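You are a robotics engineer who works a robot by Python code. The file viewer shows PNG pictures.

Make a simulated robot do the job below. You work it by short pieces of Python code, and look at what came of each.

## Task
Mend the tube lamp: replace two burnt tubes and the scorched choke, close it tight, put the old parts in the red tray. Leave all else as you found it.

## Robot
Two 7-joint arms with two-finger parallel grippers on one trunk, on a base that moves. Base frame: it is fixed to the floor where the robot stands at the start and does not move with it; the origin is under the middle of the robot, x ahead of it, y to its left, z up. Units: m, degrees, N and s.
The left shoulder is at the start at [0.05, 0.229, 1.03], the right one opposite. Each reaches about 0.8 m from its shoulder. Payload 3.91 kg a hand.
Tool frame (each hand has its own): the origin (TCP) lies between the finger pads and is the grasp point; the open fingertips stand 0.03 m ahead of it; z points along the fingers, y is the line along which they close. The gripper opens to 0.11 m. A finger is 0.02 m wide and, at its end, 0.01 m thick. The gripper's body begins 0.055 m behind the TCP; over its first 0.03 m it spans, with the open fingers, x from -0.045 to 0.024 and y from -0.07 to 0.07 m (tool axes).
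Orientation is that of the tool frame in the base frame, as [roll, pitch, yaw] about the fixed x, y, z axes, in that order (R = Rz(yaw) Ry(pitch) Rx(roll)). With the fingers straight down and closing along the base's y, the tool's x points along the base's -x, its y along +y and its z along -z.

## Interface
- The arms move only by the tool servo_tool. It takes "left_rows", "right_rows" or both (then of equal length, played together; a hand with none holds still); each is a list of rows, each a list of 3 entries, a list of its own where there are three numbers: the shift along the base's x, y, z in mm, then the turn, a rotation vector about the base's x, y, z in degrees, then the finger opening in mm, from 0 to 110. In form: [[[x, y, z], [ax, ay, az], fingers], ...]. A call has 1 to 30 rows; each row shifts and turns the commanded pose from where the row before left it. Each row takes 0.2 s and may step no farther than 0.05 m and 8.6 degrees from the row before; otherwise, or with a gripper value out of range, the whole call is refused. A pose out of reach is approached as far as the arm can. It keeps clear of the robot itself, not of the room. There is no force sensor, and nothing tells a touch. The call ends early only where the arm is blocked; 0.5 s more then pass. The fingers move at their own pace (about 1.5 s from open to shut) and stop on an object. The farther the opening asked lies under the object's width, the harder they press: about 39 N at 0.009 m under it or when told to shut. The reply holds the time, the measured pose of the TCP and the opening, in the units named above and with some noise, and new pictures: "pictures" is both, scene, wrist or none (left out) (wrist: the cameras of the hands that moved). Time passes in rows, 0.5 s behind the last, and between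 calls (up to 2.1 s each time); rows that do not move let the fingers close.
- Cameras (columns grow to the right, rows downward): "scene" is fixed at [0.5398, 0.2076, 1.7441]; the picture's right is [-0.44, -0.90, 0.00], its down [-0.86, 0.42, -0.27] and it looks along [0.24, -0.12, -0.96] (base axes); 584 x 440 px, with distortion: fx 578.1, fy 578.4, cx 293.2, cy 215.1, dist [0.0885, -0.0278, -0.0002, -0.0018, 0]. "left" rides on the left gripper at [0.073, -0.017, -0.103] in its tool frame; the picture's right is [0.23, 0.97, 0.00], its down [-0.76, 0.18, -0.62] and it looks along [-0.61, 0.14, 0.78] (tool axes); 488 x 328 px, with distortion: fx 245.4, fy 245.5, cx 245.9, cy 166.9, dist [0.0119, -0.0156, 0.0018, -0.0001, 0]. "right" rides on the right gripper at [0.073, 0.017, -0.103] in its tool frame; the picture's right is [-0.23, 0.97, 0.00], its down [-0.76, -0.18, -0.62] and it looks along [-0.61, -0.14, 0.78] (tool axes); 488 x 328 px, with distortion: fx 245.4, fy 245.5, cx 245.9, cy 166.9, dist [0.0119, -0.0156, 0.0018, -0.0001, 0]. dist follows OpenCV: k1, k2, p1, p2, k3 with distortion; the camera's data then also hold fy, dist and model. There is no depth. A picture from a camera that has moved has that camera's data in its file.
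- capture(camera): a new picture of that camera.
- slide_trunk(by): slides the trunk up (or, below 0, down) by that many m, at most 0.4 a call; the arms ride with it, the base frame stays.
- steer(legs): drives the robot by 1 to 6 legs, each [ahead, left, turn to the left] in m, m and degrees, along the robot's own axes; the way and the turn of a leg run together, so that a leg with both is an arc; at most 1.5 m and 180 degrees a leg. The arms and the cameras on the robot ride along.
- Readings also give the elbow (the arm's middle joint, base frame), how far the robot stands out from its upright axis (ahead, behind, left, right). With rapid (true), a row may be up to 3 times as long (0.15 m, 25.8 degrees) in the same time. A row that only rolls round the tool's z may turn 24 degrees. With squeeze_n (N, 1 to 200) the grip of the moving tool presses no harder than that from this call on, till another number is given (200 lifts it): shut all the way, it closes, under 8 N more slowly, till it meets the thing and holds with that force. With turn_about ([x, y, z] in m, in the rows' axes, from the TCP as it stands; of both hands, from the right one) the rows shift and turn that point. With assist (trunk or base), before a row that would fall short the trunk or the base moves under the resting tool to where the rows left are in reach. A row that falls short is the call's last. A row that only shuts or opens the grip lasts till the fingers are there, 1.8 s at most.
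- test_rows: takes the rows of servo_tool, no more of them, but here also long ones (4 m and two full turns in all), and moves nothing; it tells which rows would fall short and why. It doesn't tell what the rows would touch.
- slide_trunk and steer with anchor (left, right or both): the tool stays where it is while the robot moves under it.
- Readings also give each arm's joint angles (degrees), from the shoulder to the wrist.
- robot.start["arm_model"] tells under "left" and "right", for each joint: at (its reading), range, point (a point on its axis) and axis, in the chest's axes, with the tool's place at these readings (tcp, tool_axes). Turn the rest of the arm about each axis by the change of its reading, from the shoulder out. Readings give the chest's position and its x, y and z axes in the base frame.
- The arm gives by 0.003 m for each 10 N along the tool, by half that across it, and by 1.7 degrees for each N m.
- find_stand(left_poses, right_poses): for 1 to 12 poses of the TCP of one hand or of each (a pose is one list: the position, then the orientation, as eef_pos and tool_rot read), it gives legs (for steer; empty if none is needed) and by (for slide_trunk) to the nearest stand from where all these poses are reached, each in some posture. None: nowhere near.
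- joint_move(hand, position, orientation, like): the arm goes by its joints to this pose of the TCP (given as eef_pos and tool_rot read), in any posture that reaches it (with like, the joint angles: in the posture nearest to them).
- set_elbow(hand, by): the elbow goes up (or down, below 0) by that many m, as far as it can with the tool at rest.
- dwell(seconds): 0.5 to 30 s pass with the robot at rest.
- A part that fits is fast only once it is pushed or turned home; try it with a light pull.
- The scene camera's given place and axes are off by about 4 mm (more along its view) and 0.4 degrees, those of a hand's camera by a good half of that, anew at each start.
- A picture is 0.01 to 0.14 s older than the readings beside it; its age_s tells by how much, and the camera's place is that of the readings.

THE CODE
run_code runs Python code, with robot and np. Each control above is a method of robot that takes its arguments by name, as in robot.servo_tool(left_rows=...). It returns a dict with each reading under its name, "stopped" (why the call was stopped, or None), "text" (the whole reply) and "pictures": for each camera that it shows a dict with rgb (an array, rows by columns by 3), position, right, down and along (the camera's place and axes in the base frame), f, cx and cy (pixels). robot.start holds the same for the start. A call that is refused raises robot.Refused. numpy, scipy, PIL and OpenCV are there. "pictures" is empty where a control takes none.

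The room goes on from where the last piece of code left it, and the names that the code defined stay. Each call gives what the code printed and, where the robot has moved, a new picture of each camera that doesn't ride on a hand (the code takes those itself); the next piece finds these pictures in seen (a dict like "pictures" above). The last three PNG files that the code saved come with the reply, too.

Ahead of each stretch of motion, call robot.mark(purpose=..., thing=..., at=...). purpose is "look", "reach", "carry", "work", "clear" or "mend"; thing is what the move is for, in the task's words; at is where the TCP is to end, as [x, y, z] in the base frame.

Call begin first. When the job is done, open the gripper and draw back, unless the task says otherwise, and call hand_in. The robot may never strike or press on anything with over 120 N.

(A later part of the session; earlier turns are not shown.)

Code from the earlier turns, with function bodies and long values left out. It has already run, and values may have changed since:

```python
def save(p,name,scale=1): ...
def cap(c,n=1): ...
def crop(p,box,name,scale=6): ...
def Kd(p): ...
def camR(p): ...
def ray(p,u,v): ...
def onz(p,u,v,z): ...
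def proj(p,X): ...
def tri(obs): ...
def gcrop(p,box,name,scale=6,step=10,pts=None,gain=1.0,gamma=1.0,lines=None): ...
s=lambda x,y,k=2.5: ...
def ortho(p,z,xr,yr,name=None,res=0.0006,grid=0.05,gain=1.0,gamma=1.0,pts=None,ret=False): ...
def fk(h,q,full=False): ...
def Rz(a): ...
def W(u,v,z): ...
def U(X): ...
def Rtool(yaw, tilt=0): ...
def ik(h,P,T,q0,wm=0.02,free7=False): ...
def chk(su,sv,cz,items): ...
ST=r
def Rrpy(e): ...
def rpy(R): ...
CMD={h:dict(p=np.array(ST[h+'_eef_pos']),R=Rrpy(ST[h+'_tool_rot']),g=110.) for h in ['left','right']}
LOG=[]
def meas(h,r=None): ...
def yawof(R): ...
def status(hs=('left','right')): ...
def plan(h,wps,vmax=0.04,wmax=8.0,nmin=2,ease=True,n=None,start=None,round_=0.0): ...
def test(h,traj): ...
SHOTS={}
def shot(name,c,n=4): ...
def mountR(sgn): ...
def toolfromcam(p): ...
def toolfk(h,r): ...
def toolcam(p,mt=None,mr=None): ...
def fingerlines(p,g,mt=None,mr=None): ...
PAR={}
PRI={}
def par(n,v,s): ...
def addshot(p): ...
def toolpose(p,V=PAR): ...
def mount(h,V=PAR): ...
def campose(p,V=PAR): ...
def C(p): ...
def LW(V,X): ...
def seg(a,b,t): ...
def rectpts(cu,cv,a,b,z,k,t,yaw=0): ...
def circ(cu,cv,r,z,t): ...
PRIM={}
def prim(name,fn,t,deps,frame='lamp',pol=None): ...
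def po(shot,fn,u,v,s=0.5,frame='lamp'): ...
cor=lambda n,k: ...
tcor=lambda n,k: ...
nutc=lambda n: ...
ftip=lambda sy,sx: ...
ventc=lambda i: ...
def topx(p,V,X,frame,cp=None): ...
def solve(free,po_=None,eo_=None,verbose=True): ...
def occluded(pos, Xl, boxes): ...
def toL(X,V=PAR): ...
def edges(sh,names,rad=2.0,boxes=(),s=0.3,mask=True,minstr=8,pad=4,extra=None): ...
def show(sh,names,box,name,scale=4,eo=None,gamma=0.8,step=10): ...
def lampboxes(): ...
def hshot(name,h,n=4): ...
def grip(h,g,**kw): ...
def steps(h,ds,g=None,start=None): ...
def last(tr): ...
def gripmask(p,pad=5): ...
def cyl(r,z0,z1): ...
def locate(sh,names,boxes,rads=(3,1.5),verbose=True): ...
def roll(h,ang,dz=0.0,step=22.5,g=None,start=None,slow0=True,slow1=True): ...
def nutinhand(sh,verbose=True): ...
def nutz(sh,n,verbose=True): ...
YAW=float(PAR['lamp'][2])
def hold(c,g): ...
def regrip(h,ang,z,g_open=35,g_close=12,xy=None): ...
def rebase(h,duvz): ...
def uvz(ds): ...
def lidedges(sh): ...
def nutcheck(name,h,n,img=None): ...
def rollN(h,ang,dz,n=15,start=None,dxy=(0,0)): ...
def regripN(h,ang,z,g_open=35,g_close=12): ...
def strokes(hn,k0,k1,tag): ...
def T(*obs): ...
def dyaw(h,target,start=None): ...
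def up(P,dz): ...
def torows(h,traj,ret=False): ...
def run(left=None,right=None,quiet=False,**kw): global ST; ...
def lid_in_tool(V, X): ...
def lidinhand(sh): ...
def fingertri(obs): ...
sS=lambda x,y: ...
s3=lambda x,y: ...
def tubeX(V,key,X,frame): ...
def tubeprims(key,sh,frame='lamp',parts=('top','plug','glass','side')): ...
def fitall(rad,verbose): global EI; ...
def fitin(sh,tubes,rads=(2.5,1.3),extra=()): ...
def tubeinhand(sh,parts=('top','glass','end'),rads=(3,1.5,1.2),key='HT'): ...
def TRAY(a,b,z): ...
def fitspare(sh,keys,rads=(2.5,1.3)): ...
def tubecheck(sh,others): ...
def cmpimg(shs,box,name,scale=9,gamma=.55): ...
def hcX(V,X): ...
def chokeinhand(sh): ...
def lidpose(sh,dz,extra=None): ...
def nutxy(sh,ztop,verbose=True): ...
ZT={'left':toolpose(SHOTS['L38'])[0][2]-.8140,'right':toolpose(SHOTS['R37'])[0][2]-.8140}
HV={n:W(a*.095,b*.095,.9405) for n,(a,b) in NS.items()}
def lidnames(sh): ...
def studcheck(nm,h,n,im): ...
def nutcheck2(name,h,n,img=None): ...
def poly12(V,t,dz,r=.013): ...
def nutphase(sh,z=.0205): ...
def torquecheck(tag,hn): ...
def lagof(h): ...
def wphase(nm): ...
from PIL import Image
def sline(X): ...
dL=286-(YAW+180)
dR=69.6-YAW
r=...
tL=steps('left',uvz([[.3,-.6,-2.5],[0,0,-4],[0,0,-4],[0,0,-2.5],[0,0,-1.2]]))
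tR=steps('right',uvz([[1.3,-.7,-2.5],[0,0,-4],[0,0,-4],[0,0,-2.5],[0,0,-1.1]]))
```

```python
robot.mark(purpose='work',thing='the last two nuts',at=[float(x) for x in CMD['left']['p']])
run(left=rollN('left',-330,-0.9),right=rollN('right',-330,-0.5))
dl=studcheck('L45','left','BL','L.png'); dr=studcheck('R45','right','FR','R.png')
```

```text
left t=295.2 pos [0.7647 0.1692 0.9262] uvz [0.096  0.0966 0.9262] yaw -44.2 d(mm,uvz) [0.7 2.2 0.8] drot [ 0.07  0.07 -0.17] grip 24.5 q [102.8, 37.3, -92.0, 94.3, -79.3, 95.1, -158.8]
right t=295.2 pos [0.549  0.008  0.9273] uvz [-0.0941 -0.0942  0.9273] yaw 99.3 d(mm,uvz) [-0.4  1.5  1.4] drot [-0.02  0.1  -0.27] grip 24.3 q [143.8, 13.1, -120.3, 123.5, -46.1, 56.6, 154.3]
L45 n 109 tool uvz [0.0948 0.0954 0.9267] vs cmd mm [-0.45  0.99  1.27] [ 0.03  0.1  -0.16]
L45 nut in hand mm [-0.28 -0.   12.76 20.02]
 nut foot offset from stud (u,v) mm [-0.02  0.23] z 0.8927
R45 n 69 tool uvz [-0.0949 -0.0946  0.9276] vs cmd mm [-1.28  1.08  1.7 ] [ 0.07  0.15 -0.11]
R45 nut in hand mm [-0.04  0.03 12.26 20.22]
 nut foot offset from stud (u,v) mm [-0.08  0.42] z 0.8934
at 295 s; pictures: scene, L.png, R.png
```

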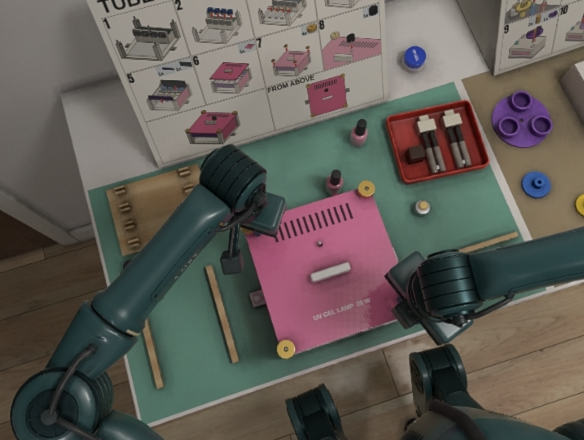

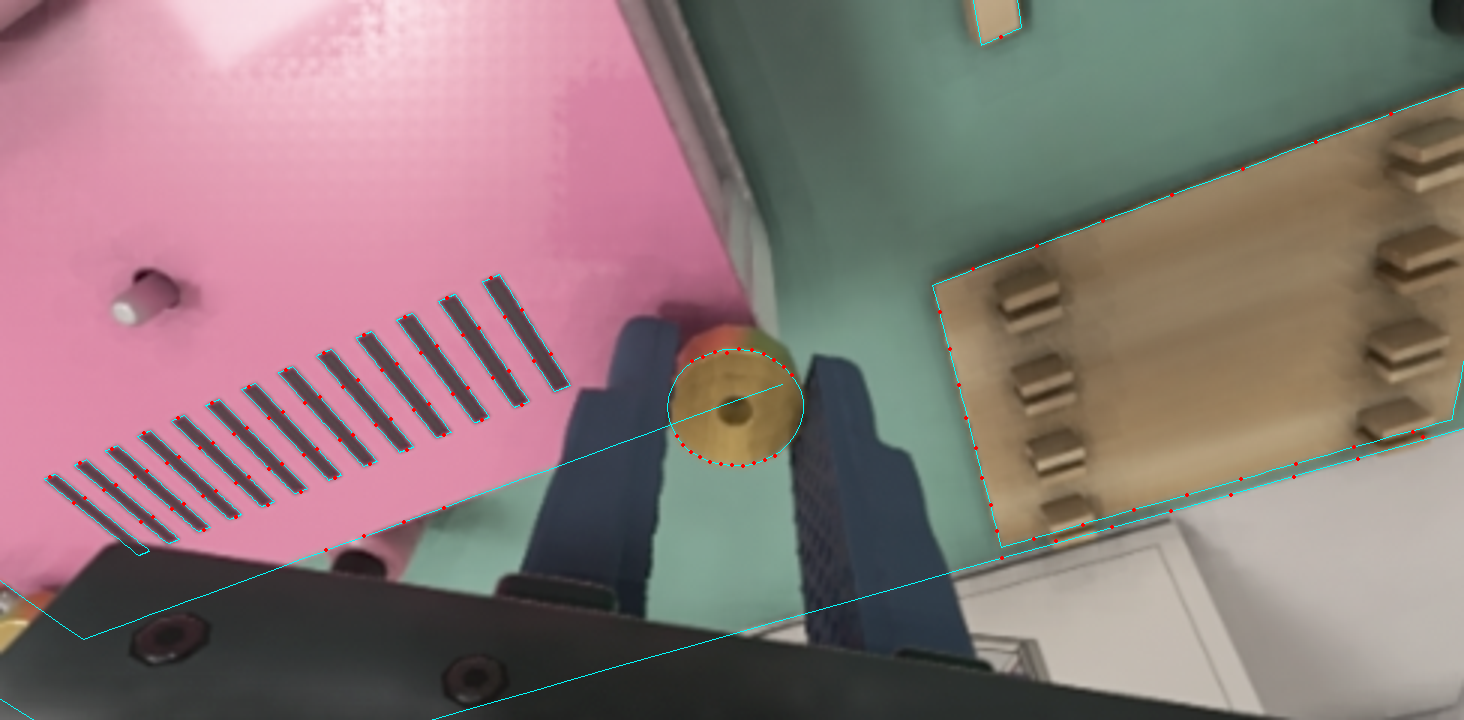

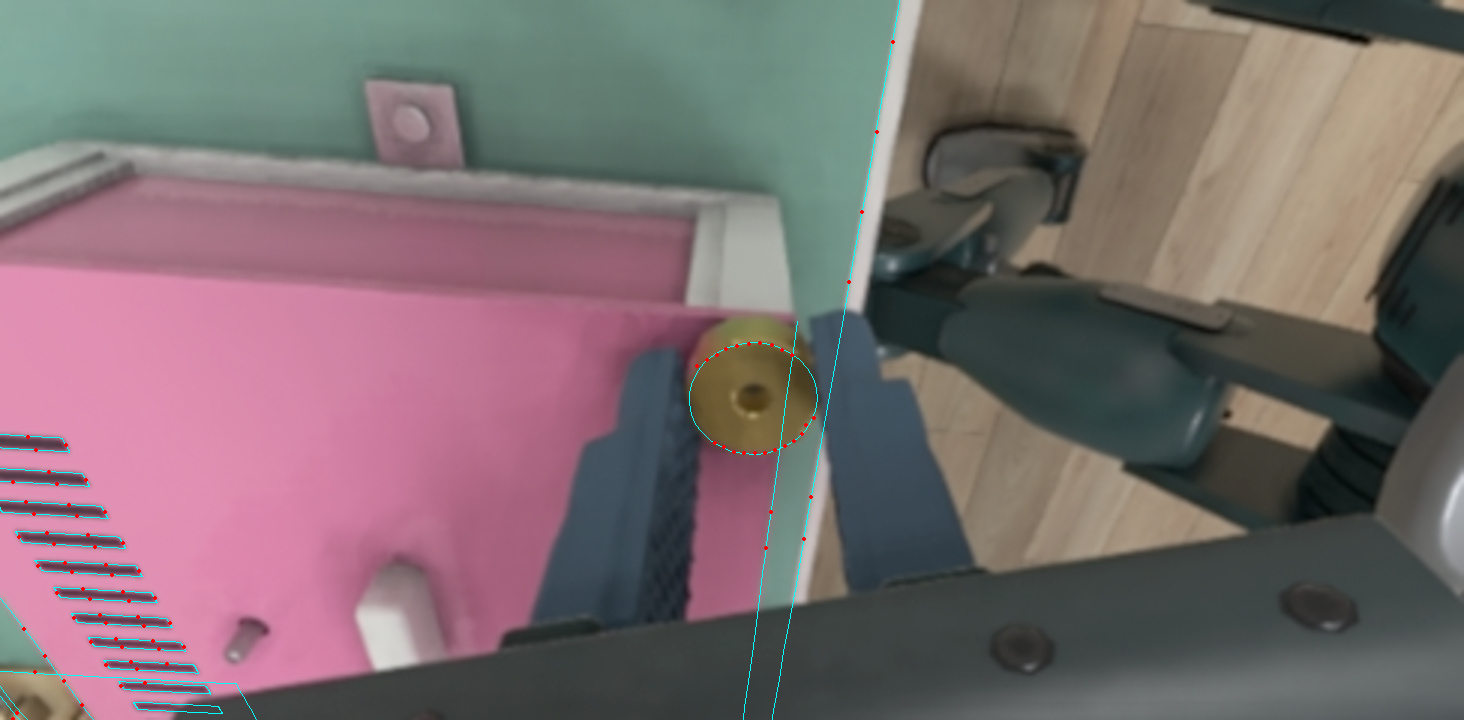

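```python
robot.mark(purpose='work',thing='the last two nuts',at=[float(x) for x in up(CMD['left']['p'],-.002)])
zz={'left':CMD['left']['p'][2]+.0008,'right':CMD['right']['p'][2]+.0007}
for k in (2,3,4):
    run(**{h:regripN(h,330,zz[h]) for h in zz},quiet=True)
    if ST['stopped']: break
    run(**{h:rollN(h,-330,-0.9) for h in zz})
    if ST['stopped']: break
    zz={h:CMD[h]['p'][2] for h in zz}
    ok=True
    for h,n in (('left','BL'),('right','FR')):
        z=nutcheck2('%sw%d'%(h[0].upper(),k),h,n)
        print('stroke',k,h,'nut above seated mm %.2f'%(z*1000),'lag %.2f'%lagof(h))
        if abs(lagof(h))>.6: ok=False
    if not ok: break
```

```text
left t=303.1 pos [0.7652 0.1677 0.9258] uvz [0.0967 0.0952 0.9258] yaw -44.1 d(mm,uvz) [1.4 0.8 0.5] drot [-0.07  0.07 -0.07] grip 23.1 q [103.2, 37.3, -92.5, 94.3, -79.0, 94.7, -158.9]
right t=303.1 pos [0.5477 0.0072 0.9262] uvz [-0.0952 -0.0952  0.9262] yaw 99.3 d(mm,uvz) [-1.6  0.5  0.5] drot [ 0.   -0.   -0.27] grip 23.0 q [143.5, 13.3, -119.9, 123.6, -46.7, 56.9, 155.1]
Lw2 n 109 tool uvz [0.0954 0.0951 0.9258] vs cmd mm [0.13 0.71 0.51] [-0.04  0.17  0.11]
Lw2 nut top z 0.8965 below TCP 29.3
stroke 2 left nut above seated mm -7.12 lag -0.07
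Rw2 n 68 tool uvz [-0.0949 -0.0952  0.9268] vs cmd mm [-1.26  0.51  1.05] [-0.05 -0.08 -0.09]
Rw2 nut top z 0.8953 below TCP 31.4
stroke 2 right nut above seated mm -8.27 lag -0.27
left t=310.8 pos [0.7646 0.168  0.9254] uvz [0.0961 0.0954 0.9254] yaw -44.2 d(mm,uvz) [0.8 1.  1. ] drot [ 0.07  0.21 -0.17] grip 24.7 q [102.6, 37.3, -92.1, 94.3, -79.4, 95.0, -158.8]
right t=310.8 pos [0.5493 0.0075 0.9265] uvz [-0.0937 -0.0946  0.9265] yaw 99.4 d(mm,uvz) [-0.   1.1  1.7] drot [-0.02  0.1  -0.17] grip 24.7 q [141.9, 13.8, -119.0, 123.6, -48.1, 57.7, 156.0]
Lw3 n 109 tool uvz [0.0954 0.0951 0.9246] vs cmd mm [0.09 0.69 0.18] [0.09 0.24 0.  ]
Lw3 nut top z 0.8955 below TCP 29.0
stroke 3 left nut above seated mm -8.06 lag -0.17
Rw3 n 69 tool uvz [-0.0948 -0.0952  0.9251] vs cmd mm [-1.15  0.55  0.31] [ 0.04  0.19 -0.02]
Rw3 nut top z 0.8949 below TCP 30.2
stroke 3 right nut above seated mm -8.71 lag -0.17
left t=318.6 pos [0.7626 0.1679 0.9224] uvz [0.0941 0.095  0.9224] yaw -44.1 d(mm,uvz) [-1.2  0.6 -1.1] drot [ 0.42  0.15 -0.07] grip 24.4 q [102.0, 37.2, -91.9, 94.4, -80.0, 95.0, -158.5]
right t=318.6 pos [0.5473 0.0064 0.925 ] uvz [-0.0955 -0.096   0.925 ] yaw 99.4 d(mm,uvz) [-1.8 -0.3  1.1] drot [-0.13  0.18 -0.17] grip 24.6 q [140.8, 14.1, -118.6, 123.7, -49.3, 58.1, 157.0]
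Lw4 n 106 tool uvz [0.095  0.0951 0.9235] vs cmd mm [-0.25  0.76  0.02] [0.34 0.15 0.06]
Lw4 nut top z 0.8947 below TCP 28.8
stroke 4 left nut above seated mm -8.88 lag -0.07
Rw4 n 68 tool uvz [-0.095  -0.0946  0.9247] vs cmd mm [-1.32  1.06  0.82] [-0.05  0.22  0.08]
Rw4 nut top z 0.8947 below TCP 30.0
stroke 4 right nut above seated mm -8.90 lag -0.17
at 319 s; pictures: scene
```

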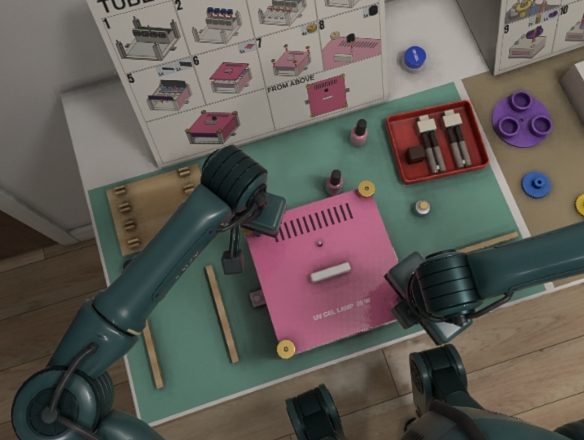

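```python
print(PRI['nz'],PAR['nut'])
for k in (2,3,4):
    for h,n in (('L','BL'),('R','FR')):
        PAR['nz'][0]=.9036+(4.4-k)*.0009
        nutz('%sw%d'%(h,k),n)
gcrop(SHOTS['Lw4'],(195,85,300,180),'L.png',8,0); gcrop(SHOTS['Rw4'],(195,85,300,180),'R.png',8,0)
```

```text
(array([0.9043]), array([0.02])) [0.0949 0.095  0.0128 0.9036]
Lw2 nut top z 0.9058 below TCP 20.0
Rw2 nut top z 0.9058 below TCP 21.0
Lw3 nut top z 0.9048 below TCP 19.7
Rw3 nut top z 0.9049 below TCP 20.2
Lw4 nut top z 0.9039 below TCP 19.6
Rw4 nut top z 0.9044 below TCP 20.3
at 319 s; pictures: L.png, R.png
```

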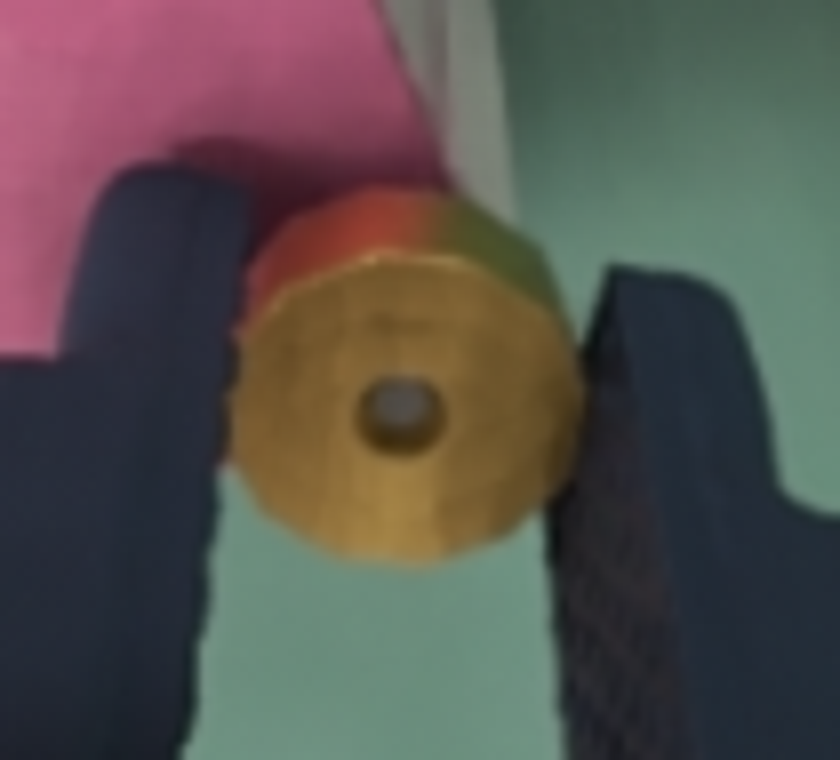

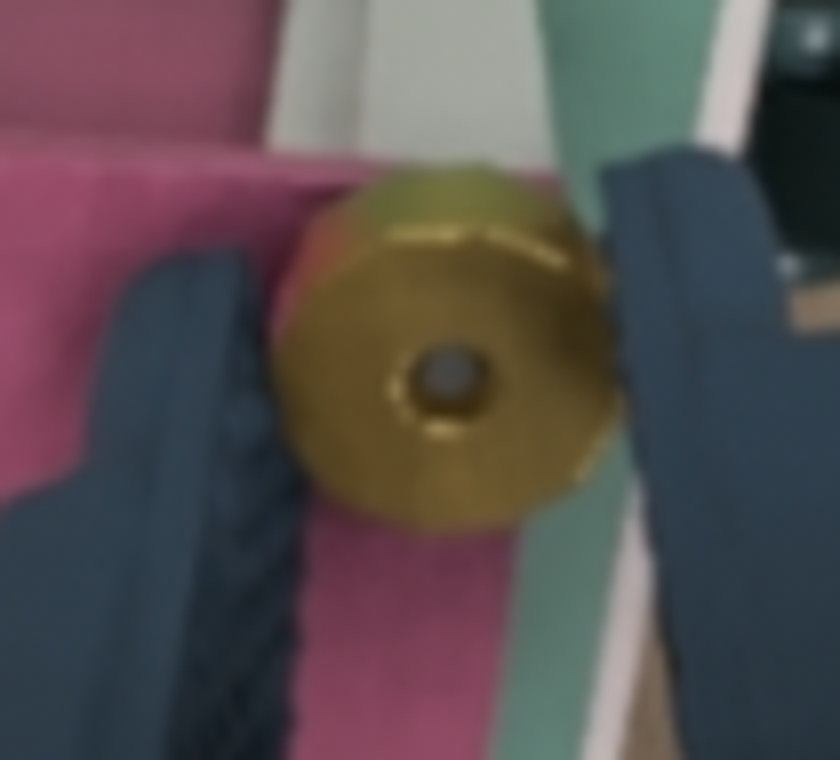

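```python
back={}
for h in ('left','right'):
    nm=h[0].upper()+'w4'; ph=nutphase(nm); print(h,ph,wphase(nm)); back[h]=240-ph[0]
print(back)
robot.mark(purpose='work',thing='the last two nuts',at=[float(x) for x in CMD['left']['p']])
def regripM(h,ang,z,n):
    c=CMD[h]; tr=hold(c,35); tr+=rollN(h,ang,(z-c['p'][2])*1000,n=n,start=last(tr)); tr+=hold(last(tr),35)+hold(last(tr),12); return tr
run(**{h:regripM(h,back[h],CMD[h]['p'][2],12) for h in back})
run(**{h:rollN(h,-150,-0.4,n=8) for h in back})
torquecheck('u1',{'left':'BL','right':'FR'}); print(wphase('Lu1'),wphase('Ru1'))
```

```text
left (8.9, 0.15) 7.1
right (-3.1, 0.11) 12.8
{'left': 231.1, 'right': 243.1}
left t=322.6 pos [0.7643 0.1681 0.9238] uvz [0.0958 0.0954 0.9238] yaw -172.7 d(mm,uvz) [0.5 1.  0.3] drot [-0.07 -0.21  0.23] grip 23.9 q [114.1, 35.9, -107.9, 94.7, -71.1, 85.2, 70.4]
right t=322.6 pos [0.5491 0.0067 0.9246] uvz [-0.0938 -0.0955  0.9246] yaw -17.5 d(mm,uvz) [-0.1  0.3  0.7] drot [ 0.32  0.01 -0.17] grip 23.1 q [106.2, 22.3, -87.1, 123.8, -72.5, 88.8, -68.9]
left t=324.6 pos [0.7647 0.1683 0.9234] uvz [0.0961 0.0957 0.9234] yaw 37.9 d(mm,uvz) [0.9 1.3 0.3] drot [-0.12  0.16  0.83] grip 23.5 q [105.7, 37.2, -96.3, 94.3, -77.3, 92.2, -77.3]
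right t=324.6 pos [0.5472 0.0081 0.9237] uvz [-0.0959 -0.0943  0.9237] yaw -167.1 d(mm,uvz) [-2.2  1.4  0.2] drot [-0.04  0.2   0.23] grip 23.1 q [125.0, 20.2, -104.0, 123.7, -61.9, 72.5, 73.9]
Lu1 cmd yaw 37.1 lag vision 0.96 lag read 0.83 z 0.9231 phase (6.6, 0.2) grip 23.5 j7 -77.3
Ru1 cmd yaw -167.3 lag vision 0.43 lag read 0.23 z 0.9242 phase (-9.6, 0.13) grip 23.1 j7 73.9
1.4 22.7
at 325 s; pictures: scene
```

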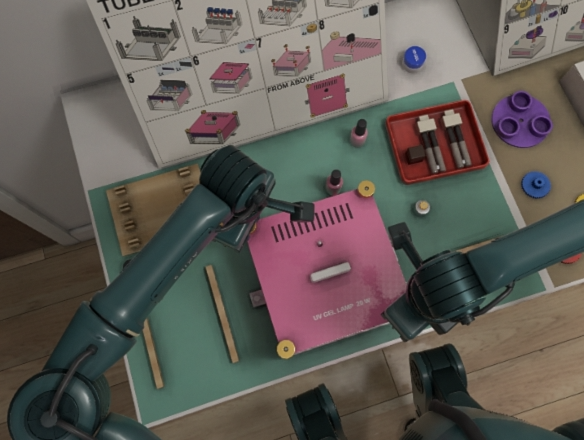

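```python
robot.mark(purpose='work',thing='the last two nuts',at=[float(x) for x in CMD['left']['p']])
run(left=rollN('left',-16,0,n=3),right=rollN('right',-30,0,n=3))
torquecheck('u2',{'left':'BL','right':'FR'}); print(wphase('Lu2'),wphase('Ru2'))
```

```text
left t=325.6 pos [0.7644 0.1685 0.9243] uvz [0.0958 0.0958 0.9243] yaw 21.7 d(mm,uvz) [0.5 1.4 1.2] drot [-0.17  0.15  0.63] grip 24.2 q [104.7, 37.3, -94.9, 94.4, -78.0, 93.0, -93.4]
right t=325.6 pos [0.5499 0.0076 0.9251] uvz [-0.0931 -0.0944  0.9251] yaw 163.0 d(mm,uvz) [0.6 1.3 1.6] drot [ 0.13 -0.25  0.33] grip 24.5 q [129.2, 19.3, -107.7, 123.8, -59.5, 68.6, 101.7]
Lu2 cmd yaw 21.1 lag vision 0.59 lag read 0.63 z 0.9235 phase (-1.8, 0.11) grip 24.2 j7 -93.4
Ru2 cmd yaw 162.7 lag vision 0.39 lag read 0.33 z 0.9246 phase (10.9, 0.13) grip 24.5 j7 101.7
23.5 2.2
at 326 s; pictures: scene
```

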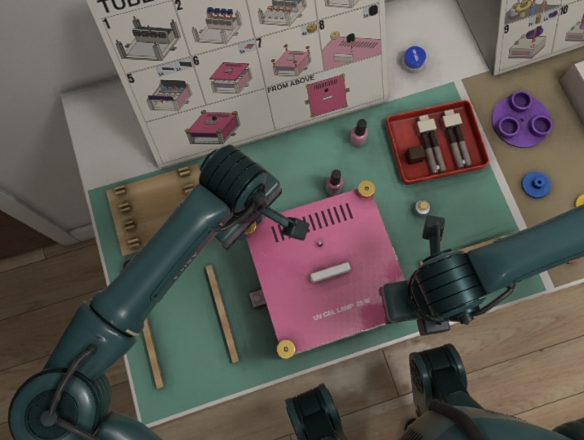

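```python
robot.mark(purpose='work',thing='the last two nuts',at=[float(x) for x in CMD['left']['p']])
run(left=rollN('left',-22,0,n=3),right=rollN('right',-24,0,n=3))
torquecheck('u3',{'left':'BL','right':'FR'}); print(wphase('Lu3'),wphase('Ru3'))
for h,n in (('L','BL'),('R','FR')):
    PAR['nz'][0]=.9036; nutz(h+'u3',n)
ims=[]
for h in 'LR':
    row=[]
    for k in '123':
        gcrop(SHOTS[h+'u'+k],(205,90,290,170),'t.png',6,0); row.append(np.array(Image.open('t.png')))
    ims.append(np.hstack(row))
Image.fromarray(np.vstack(ims)).save('a.png')
```

```text
left t=326.6 pos [0.7645 0.168  0.9231] uvz [0.096  0.0954 0.9231] yaw -0.9 d(mm,uvz) [ 0.7  1.  -0. ] drot [-0.2   0.    0.03] grip 24.6 q [103.8, 37.4, -93.9, 94.5, -78.6, 93.5, -115.8]
right t=326.6 pos [0.5499 0.0071 0.9249] uvz [-0.093  -0.0949  0.9249] yaw 138.3 d(mm,uvz) [0.6 0.8 1.4] drot [-0.07 -0.07 -0.37] grip 23.9 q [133.9, 17.6, -112.0, 123.6, -55.8, 64.7, 123.4]
Lu3 cmd yaw -0.9 lag vision -0.08 lag read 0.03 z 0.9233 phase (3.2, 0.13) grip 24.6 j7 -115.8
Ru3 cmd yaw 138.7 lag vision -0.37 lag read -0.37 z 0.9246 phase (-14.5, 0.15) grip 23.9 j7 123.4
25.8 2.8
Lu3 nut top z 0.9036 below TCP 19.7
Ru3 nut top z 0.9031 below TCP 21.5
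at 327 s; pictures: scene, t.png, a.png
```

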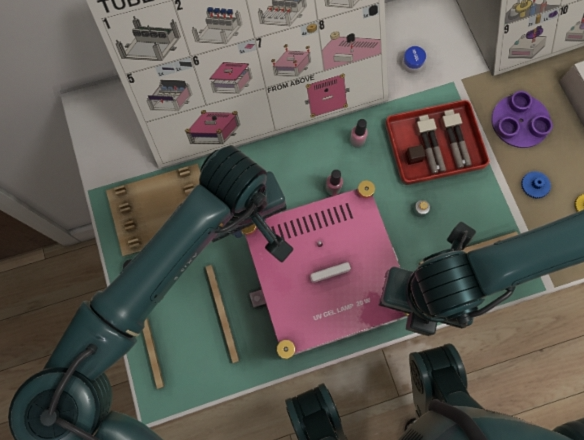

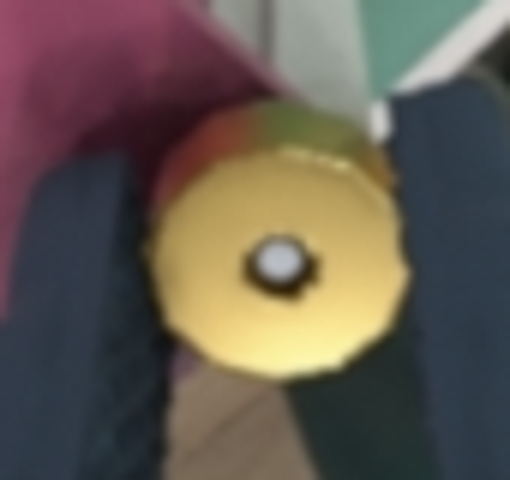

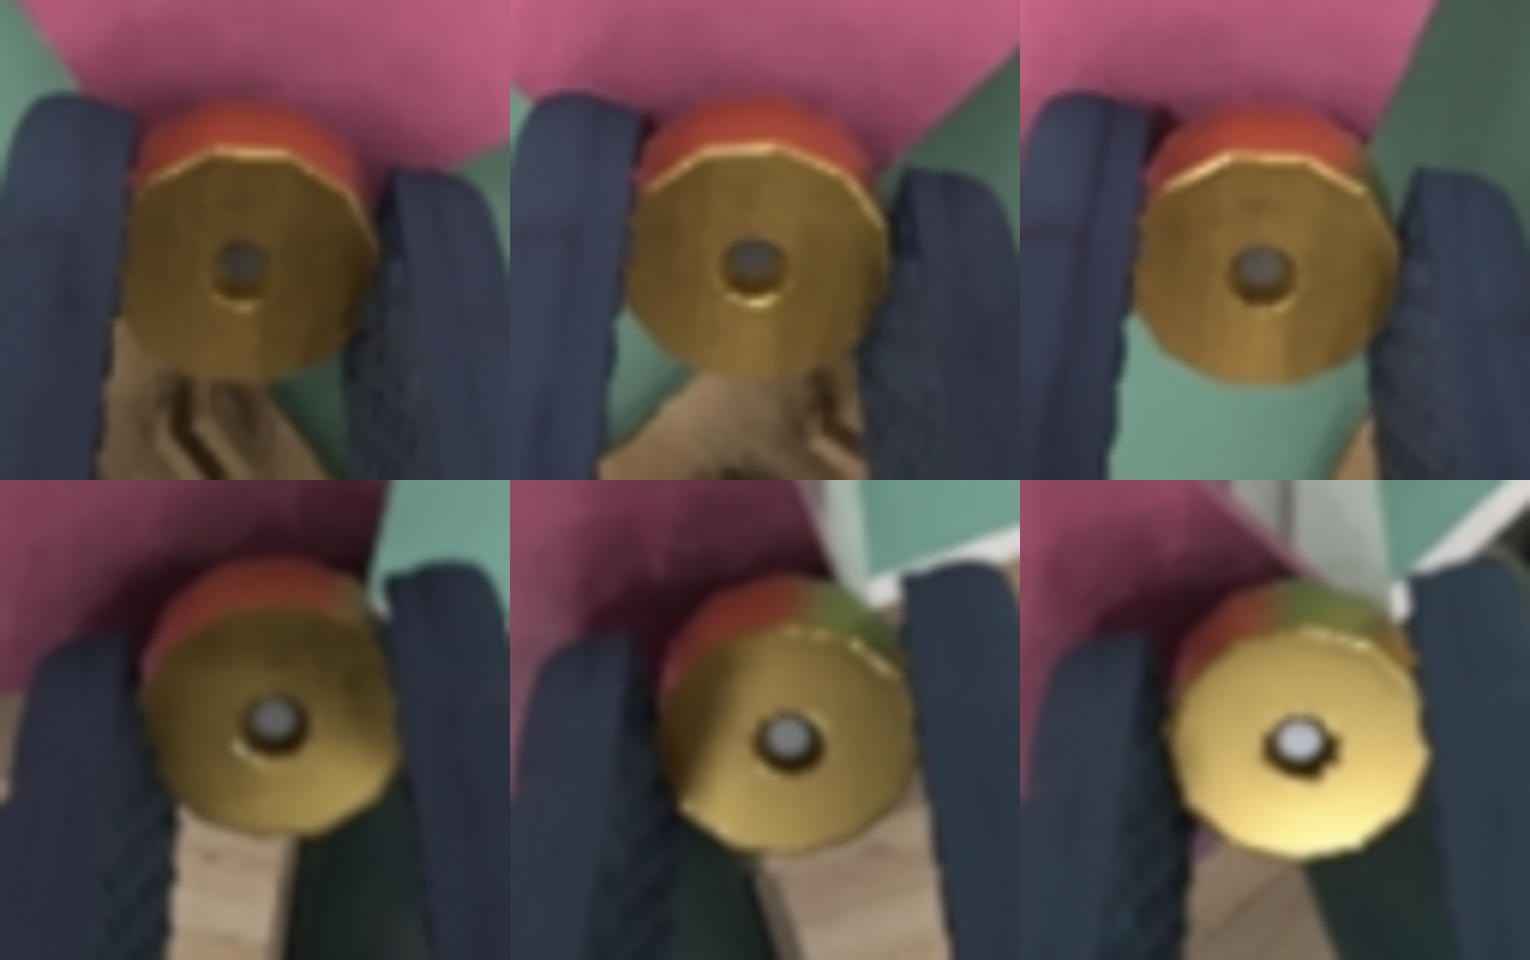

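```python
cL=CMD['left'];cR=CMD['right']
oL=hold(cL,40); oR=hold(cR,40)
uL=U(cL['p']);uR=U(cR['p']); dL=dyaw('left',YAW); print(dL)
tL=plan('left',[(W(uL[0],uL[1],.955),0,40),(W(.10,.17,.955),dL*.4,40),(W(.111,.295,.885),dL*.6,40),(W(.111,.295,.833),0,40)],vmax=.04,wmax=8,n=12,start=last(oL),round_=.5)
tR=plan('right',[(W(uR[0],uR[1],.96),0,40),(W(-.16,-.30,1.03),42,70)],vmax=.04,wmax=8,n=12,start=last(oR),round_=.5)
for a,b in zip(tL,tR): print(U(a[0]).round(3),'%.0f'%yawof(a[1]),'|',U(b[0]).round(3),'%.0f'%yawof(b[1]))
r=robot.test_rows(left_rows=torows('left',oL+tL),right_rows=torows('right',oR+tR)); print(r['text'])
if 'every row is in reach' in r['text']:
    robot.mark(purpose='clear',thing='the last two nuts',at=[float(x) for x in cL['p']])
    run(left=oL,right=oR,quiet=True); print(ST['left_grip_width'],ST['right_grip_width'])
    robot.mark(purpose='reach',thing='knob',at=[float(x) for x in W(.111,.295,.833)])
    run(left=tL,right=tR)
    hshot('L46','left',6)
    show('L46',['hk_top','hk_bot'],(150,50,350,220),'L.png',4,step=0)
    print(PAR['hk'],PRI['hk'],PAR['knob'])
```

```text
-7.400000000000006
[0.095 0.094 0.937] -1 | [-0.094 -0.096  0.936] 139
[0.096 0.107 0.953] -1 | [-0.095 -0.101  0.956] 139
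[0.098 0.134 0.955] -2 | [-0.101 -0.119  0.968] 143
[0.1   0.162 0.954] -4 | [-0.108 -0.141  0.976] 148
[0.102 0.188 0.945] -5 | [-0.116 -0.163  0.983] 153
[0.104 0.213 0.931] -5 | [-0.123 -0.186  0.991] 157
[0.106 0.238 0.917] -6 | [-0.13  -0.208  0.999] 162
[0.108 0.263 0.903] -7 | [-0.137 -0.231  1.006] 166
[0.11  0.286 0.888] -8 | [-0.145 -0.253  1.014] 171
[0.111 0.295 0.864] -8 | [-0.152 -0.275  1.022] 176
[0.111 0.295 0.843] -8 | [-0.157 -0.292  1.027] 179
[0.111 0.295 0.833] -8 | [-0.16 -0.3   1.03] -179
every row is in reach
0.0402 0.0401
left t=330.1 pos [0.8083 0.3655 0.8327] uvz [0.1107 0.2971 0.8327] yaw -8.2 d(mm,uvz) [-0.3  2.1 -0.3] drot [0.24 0.27 0.13] grip 40.2 q [95.1, 59.4, -98.5, 88.0, -87.3, 86.3, -151.7]
right t=330.1 pos [ 0.4528 -0.1858  1.0307] uvz [-0.1612 -0.2999  1.0307] yaw -179.3 d(mm,uvz) [-1.2  0.1  0.7] drot [-0.1  -0.4   0.03] grip 69.6 q [143.6, 67.9, -95.9, 138.1, -43.7, 103.1, 66.1]
[-0.0001 -0.0002  0.0117  0.0168  0.0318] (array([0.   , 0.   , 0.012, 0.016, 0.033]), array([0.0003, 0.002 , 0.0003, 0.005 , 0.005 ])) [ 0.0374 -0.0002  0.0117  0.9052]
at 330 s; pictures: scene, L.png
```

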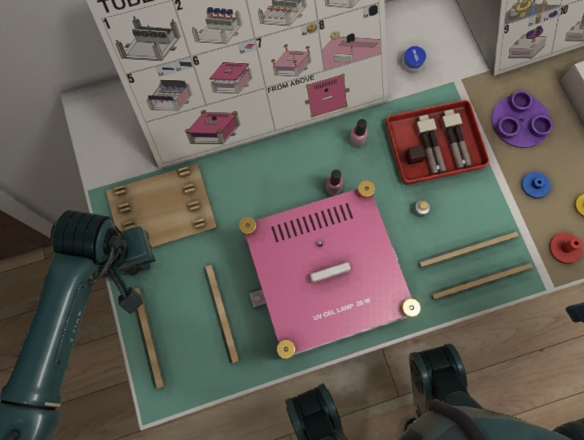

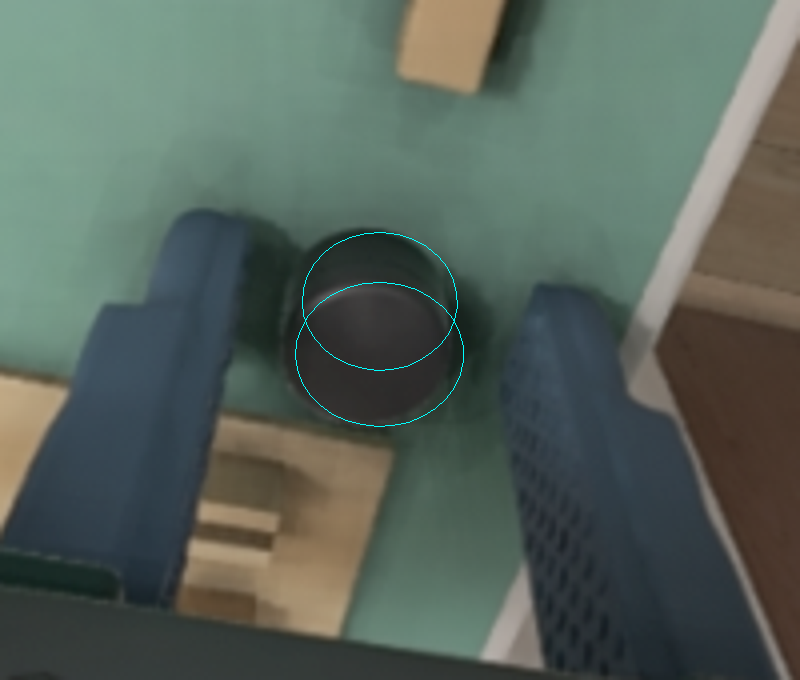

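```python
robot.mark(purpose='reach',thing='knob',at=[float(x) for x in W(.111,.2935,.833)])
t1=steps('left',uvz([[0,-1.5,0]]),g=38); t1+=hold(last(t1),10)
run(left=t1)
hshot('L47','left',8)
ims=[]
for nm in ('L4','L5','L47'):
    show(nm,['hk_top','hk_bot'],(200,85,295,175),'t.png',6,step=0,gamma=.55); ims.append(np.array(Image.open('t.png')))
    print(nm,U(SHOTS[nm]['cmd']['p']),U(toolpose(SHOTS[nm])[0]),SHOTS[nm]['grip'],yawof(SHOTS[nm]['cmd']['R']))
Image.fromarray(np.hstack(ims)).save('a.png')
```

```text
left t=330.9 pos [0.8088 0.3633 0.8336] uvz [0.1115 0.295  0.8336] yaw -8.2 d(mm,uvz) [0.5 1.5 0.6] drot [0.23 0.17 0.13] grip 22.9 q [95.1, 59.1, -98.5, 87.9, -87.2, 86.3, -151.5]
L4 [ 0.0365 -0.0003  0.924 ] [0.0362 0.0003 0.9234] 0.0231 -8.33920691260586
L5 [ 0.0365 -0.0003  0.964 ] [0.0363 0.     0.9644] 0.0231 -8.33920691260586
L47 [0.111  0.2935 0.833 ] [0.1114 0.2946 0.8335] 0.0229 -8.332186568154215
at 331 s; pictures: scene, t.png, a.png
```

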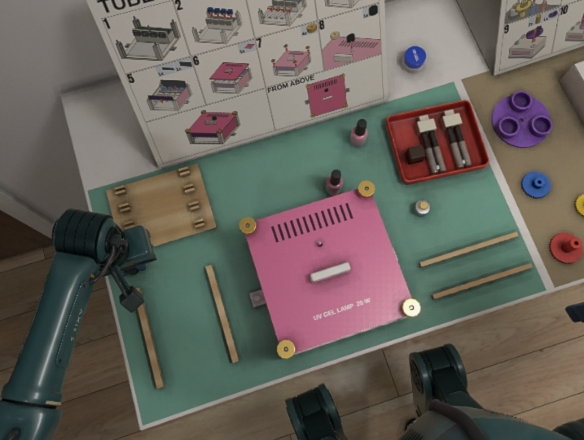

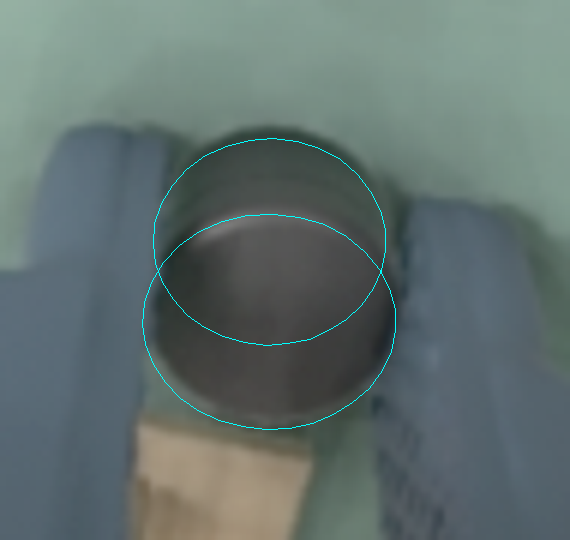

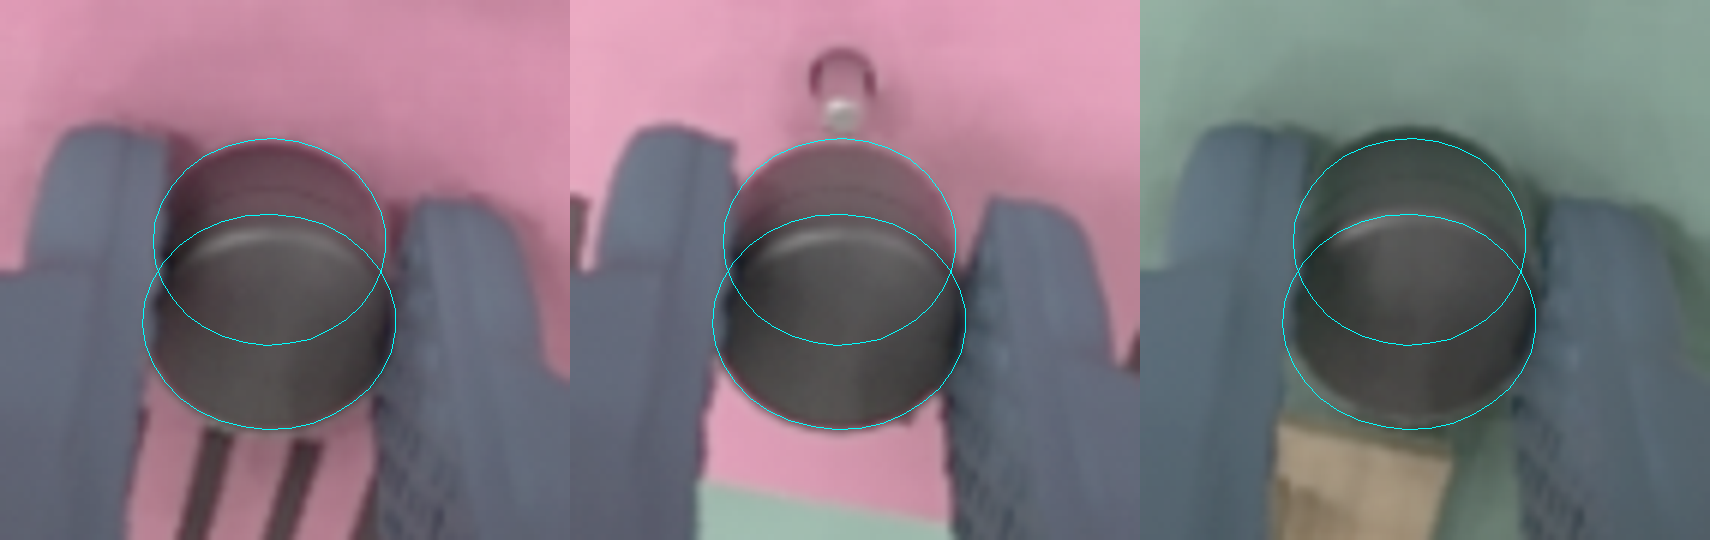

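```python
tL=plan('left',[(W(.111,.2935,.875),0,10),(W(.08,.17,.962),0,10),(W(.037,-.0007,.962),0,10)],vmax=.04,n=12,round_=.7)
for a in tL: print(U(a[0]).round(3))
robot.mark(purpose='carry',thing='knob',at=[float(x) for x in tL[-1][0]])
run(left=tL)
p=hshot('L48','left',8); p['held']=cyl(.0135,.014,.036)
e=locate('L48',lidnames('L48'),lampboxes()[:1])
show('L48',lidnames('L48'),(0,0,488,240),'L.png',3,e,step=0)
ims=[]
for nm in ('L5','L48'):
    gcrop(SHOTS[nm],(215,80,275,170),'t.png',10,5,gamma=.7); ims.append(np.array(Image.open('t.png')))
Image.fromarray(np.hstack(ims)).save('a.png')
```

```text
[0.111 0.293 0.851]
[0.108 0.282 0.879]
[0.102 0.257 0.901]
[0.095 0.229 0.921]
[0.088 0.201 0.94 ]
[0.08  0.171 0.956]
[0.072 0.139 0.962]
[0.064 0.105 0.962]
[0.055 0.071 0.962]
[0.046 0.037 0.962]
[0.04  0.011 0.962]
[ 0.037 -0.001  0.962]
left t=333.7 pos [0.6916 0.0825 0.9631] uvz [0.0362 0.0002 0.9631] yaw -8.1 d(mm,uvz) [-0.8  0.8  1.1] drot [0.23 0.17 0.23] grip 22.9 q [108.8, 25.9, -90.5, 99.5, -71.8, 95.0, -105.7]
L48 n 83 tool uvz [ 0.0366 -0.0004  0.9624] vs cmd mm [-0.44  0.21  0.42] [0.17 0.22 0.26]
at 334 s; pictures: scene, L.png, t.png, a.png
```

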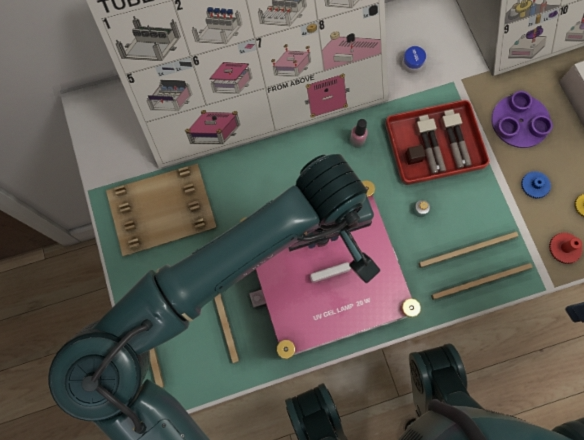

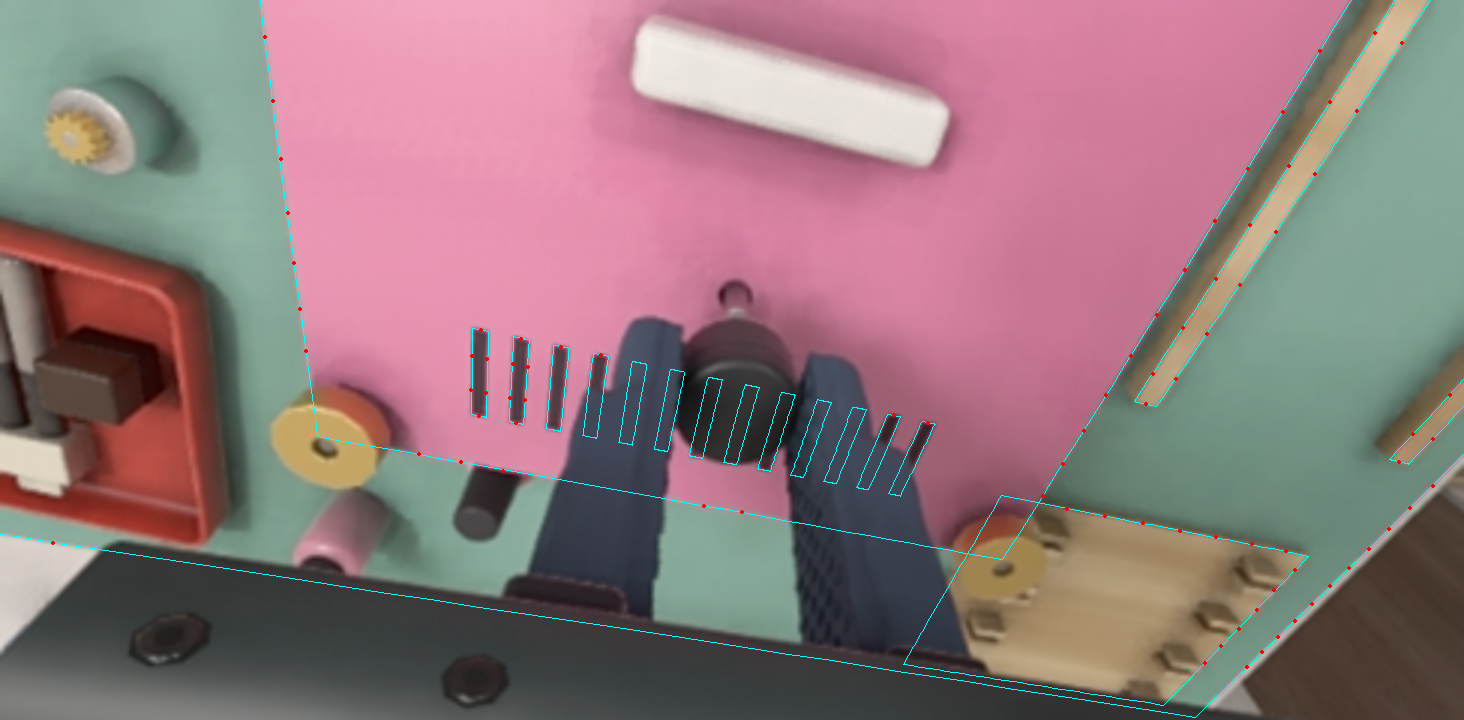

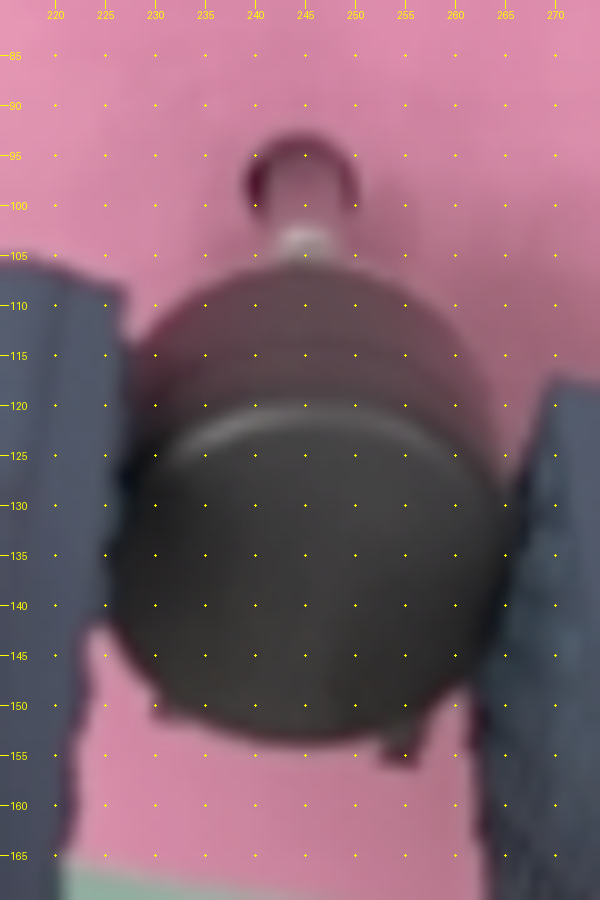

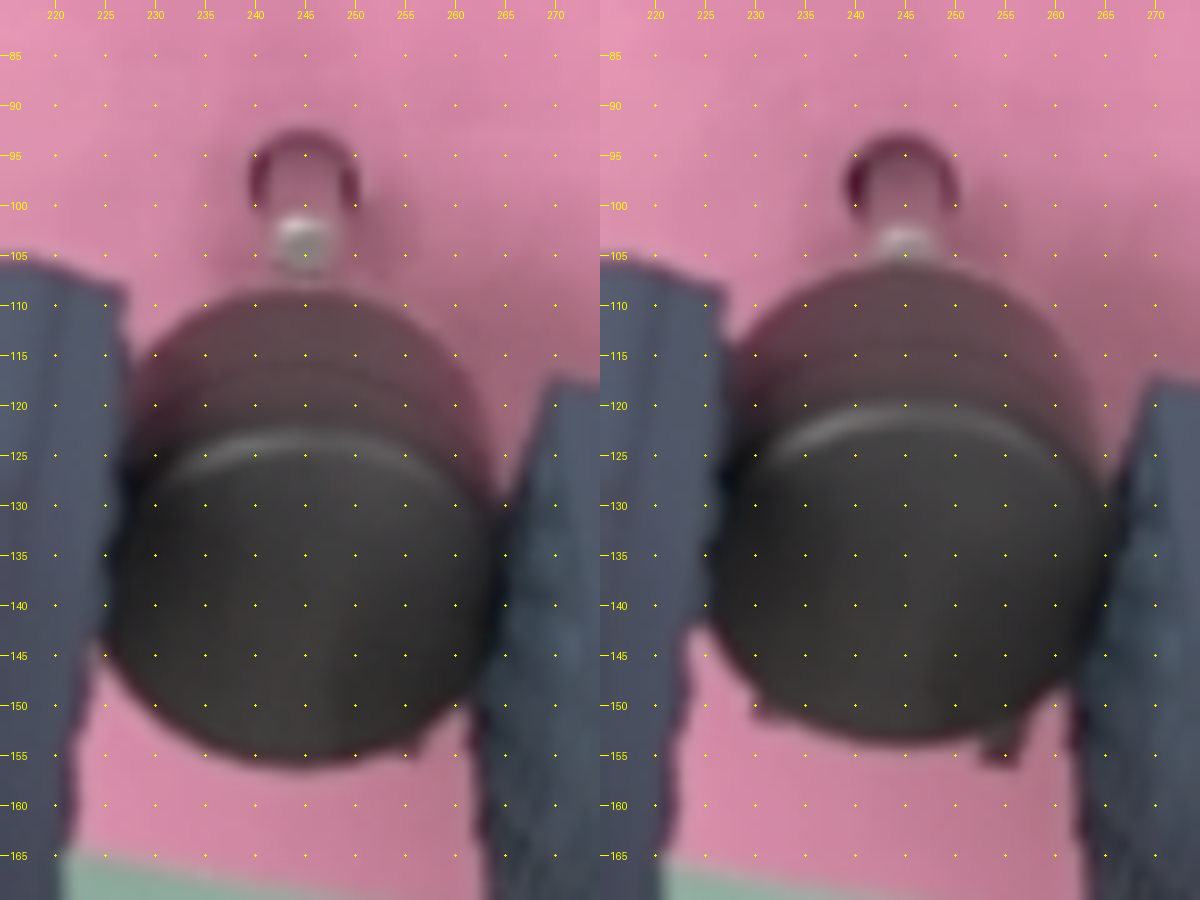

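```python
print(PRIM['hk_top']['t'],PRIM['hk_bot']['t'])
names=['L5','L43','L44','L45','Lw2','Lw3','Lw4','R45','Rw2','Rw3','Rw4','Rt9','Lu1','Lu2','Lu3','Ru1','Ru2','Ru3','L48']
tiles=[];use=[]
for nm in names:
    p=SHOTS[nm]; uv=topx(p,PAR,np.array([[.0374,-.0002,.900]]),'lamp')[0]
    if 20<uv[0]<468 and 20<uv[1]<200:
        u,v=int(uv[0]),int(uv[1]); t=np.linspace(0,1,25)
        gcrop(p,(u-15,v-15,u+15,v+15),'t.png',10,0,lines=[topx(p,PAR,circ(.0374,-.0002,.003,.900,t),'lamp'),topx(p,PAR,circ(.0374,-.0002,.003,.8897,t),'lamp')]); tiles.append(np.array(Image.open('t.png'))); use.append(nm)
print(use)
while len(tiles)%5: tiles.append(tiles[0]*0)
Image.fromarray(np.vstack([np.hstack(tiles[i:i+5]) for i in range(0,len(tiles),5)])).save('a.png')
```

```text
[0.36  0.395 0.43  0.465 0.5   0.535 0.57  0.605 0.64 ] [-0.14  -0.105 -0.07  -0.035  0.     0.035  0.07   0.105  0.14 ]
['L5', 'L43', 'L44', 'L45', 'Lw2', 'Lw3', 'Lw4', 'Rt9', 'L48']
at 334 s; pictures: t.png, a.png
```

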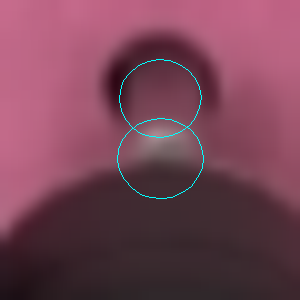

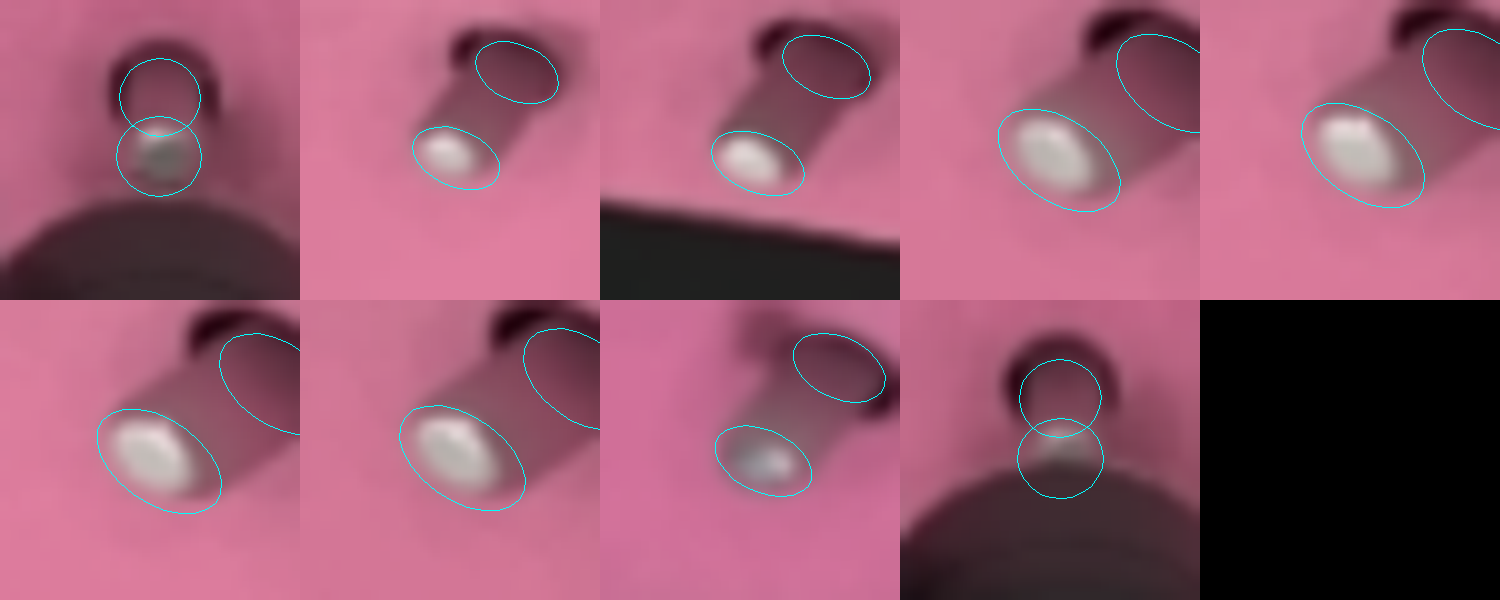

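```python
hk0=PAR['hk'].copy()
par('hk',[0,0,.0118,.0175,.0333],[.002,.002,.0002,.003,.0003])
p=SHOTS['L48']; hd=p.pop('held',None)
for rad in (3,2,1.5):
    e=edges('L48',['hk_top','hk_bot'],rad=rad,pad=1); solve(['hk'],[],e,verbose=rad==1.5)
p['held']=hd
show('L48',['hk_top','hk_bot'],(210,90,280,165),'a.png',10,e,step=0,gamma=.6)
t,R=toolpose(p); X=toL(t+R@PAR['hk'][[0,1,4]]); print('knob foot',X)
hk48=PAR['hk'].copy()
# same fit on the picture from the removal, with the knob then on the shaft
for zf in (.0318,.033,.034):
    par('hk',[0,0,.0118,.0175,zf],[.002,.002,.0002,.003,.0001])
    q=SHOTS['L5']; hd=q.pop('held',None)
    for rad in (3,2,1.5):
        e=edges('L5',['hk_top','hk_bot'],rad=rad,pad=1); solve(['hk'],[],e,verbose=False)
    if hd is not None: q['held']=hd
    t,R=toolpose(SHOTS['L4']); print(zf,PAR['hk'],'seated foot',toL(t+R@PAR['hk'][[0,1,4]]))
PAR['hk']=hk48.copy()
```

```text
hk [ 0.0003 -0.0001  0.0117  0.0182  0.0333] +- [0.0002 0.0001 0.0002 0.0006 0.0003]
rms 1.3019869223758573
knob foot [ 0.0362 -0.0005  0.9291]
0.0318 [-0.0005 -0.0001  0.0117  0.0169  0.0318] seated foot [0.0367 0.0002 0.8916]
0.033 [-0.0011  0.      0.0117  0.0178  0.033 ] seated foot [0.0373 0.0003 0.8904]
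0.034 [-0.0016  0.0002  0.0117  0.0184  0.034 ] seated foot [0.0377 0.0004 0.8894]
at 334 s; pictures: a.png
```

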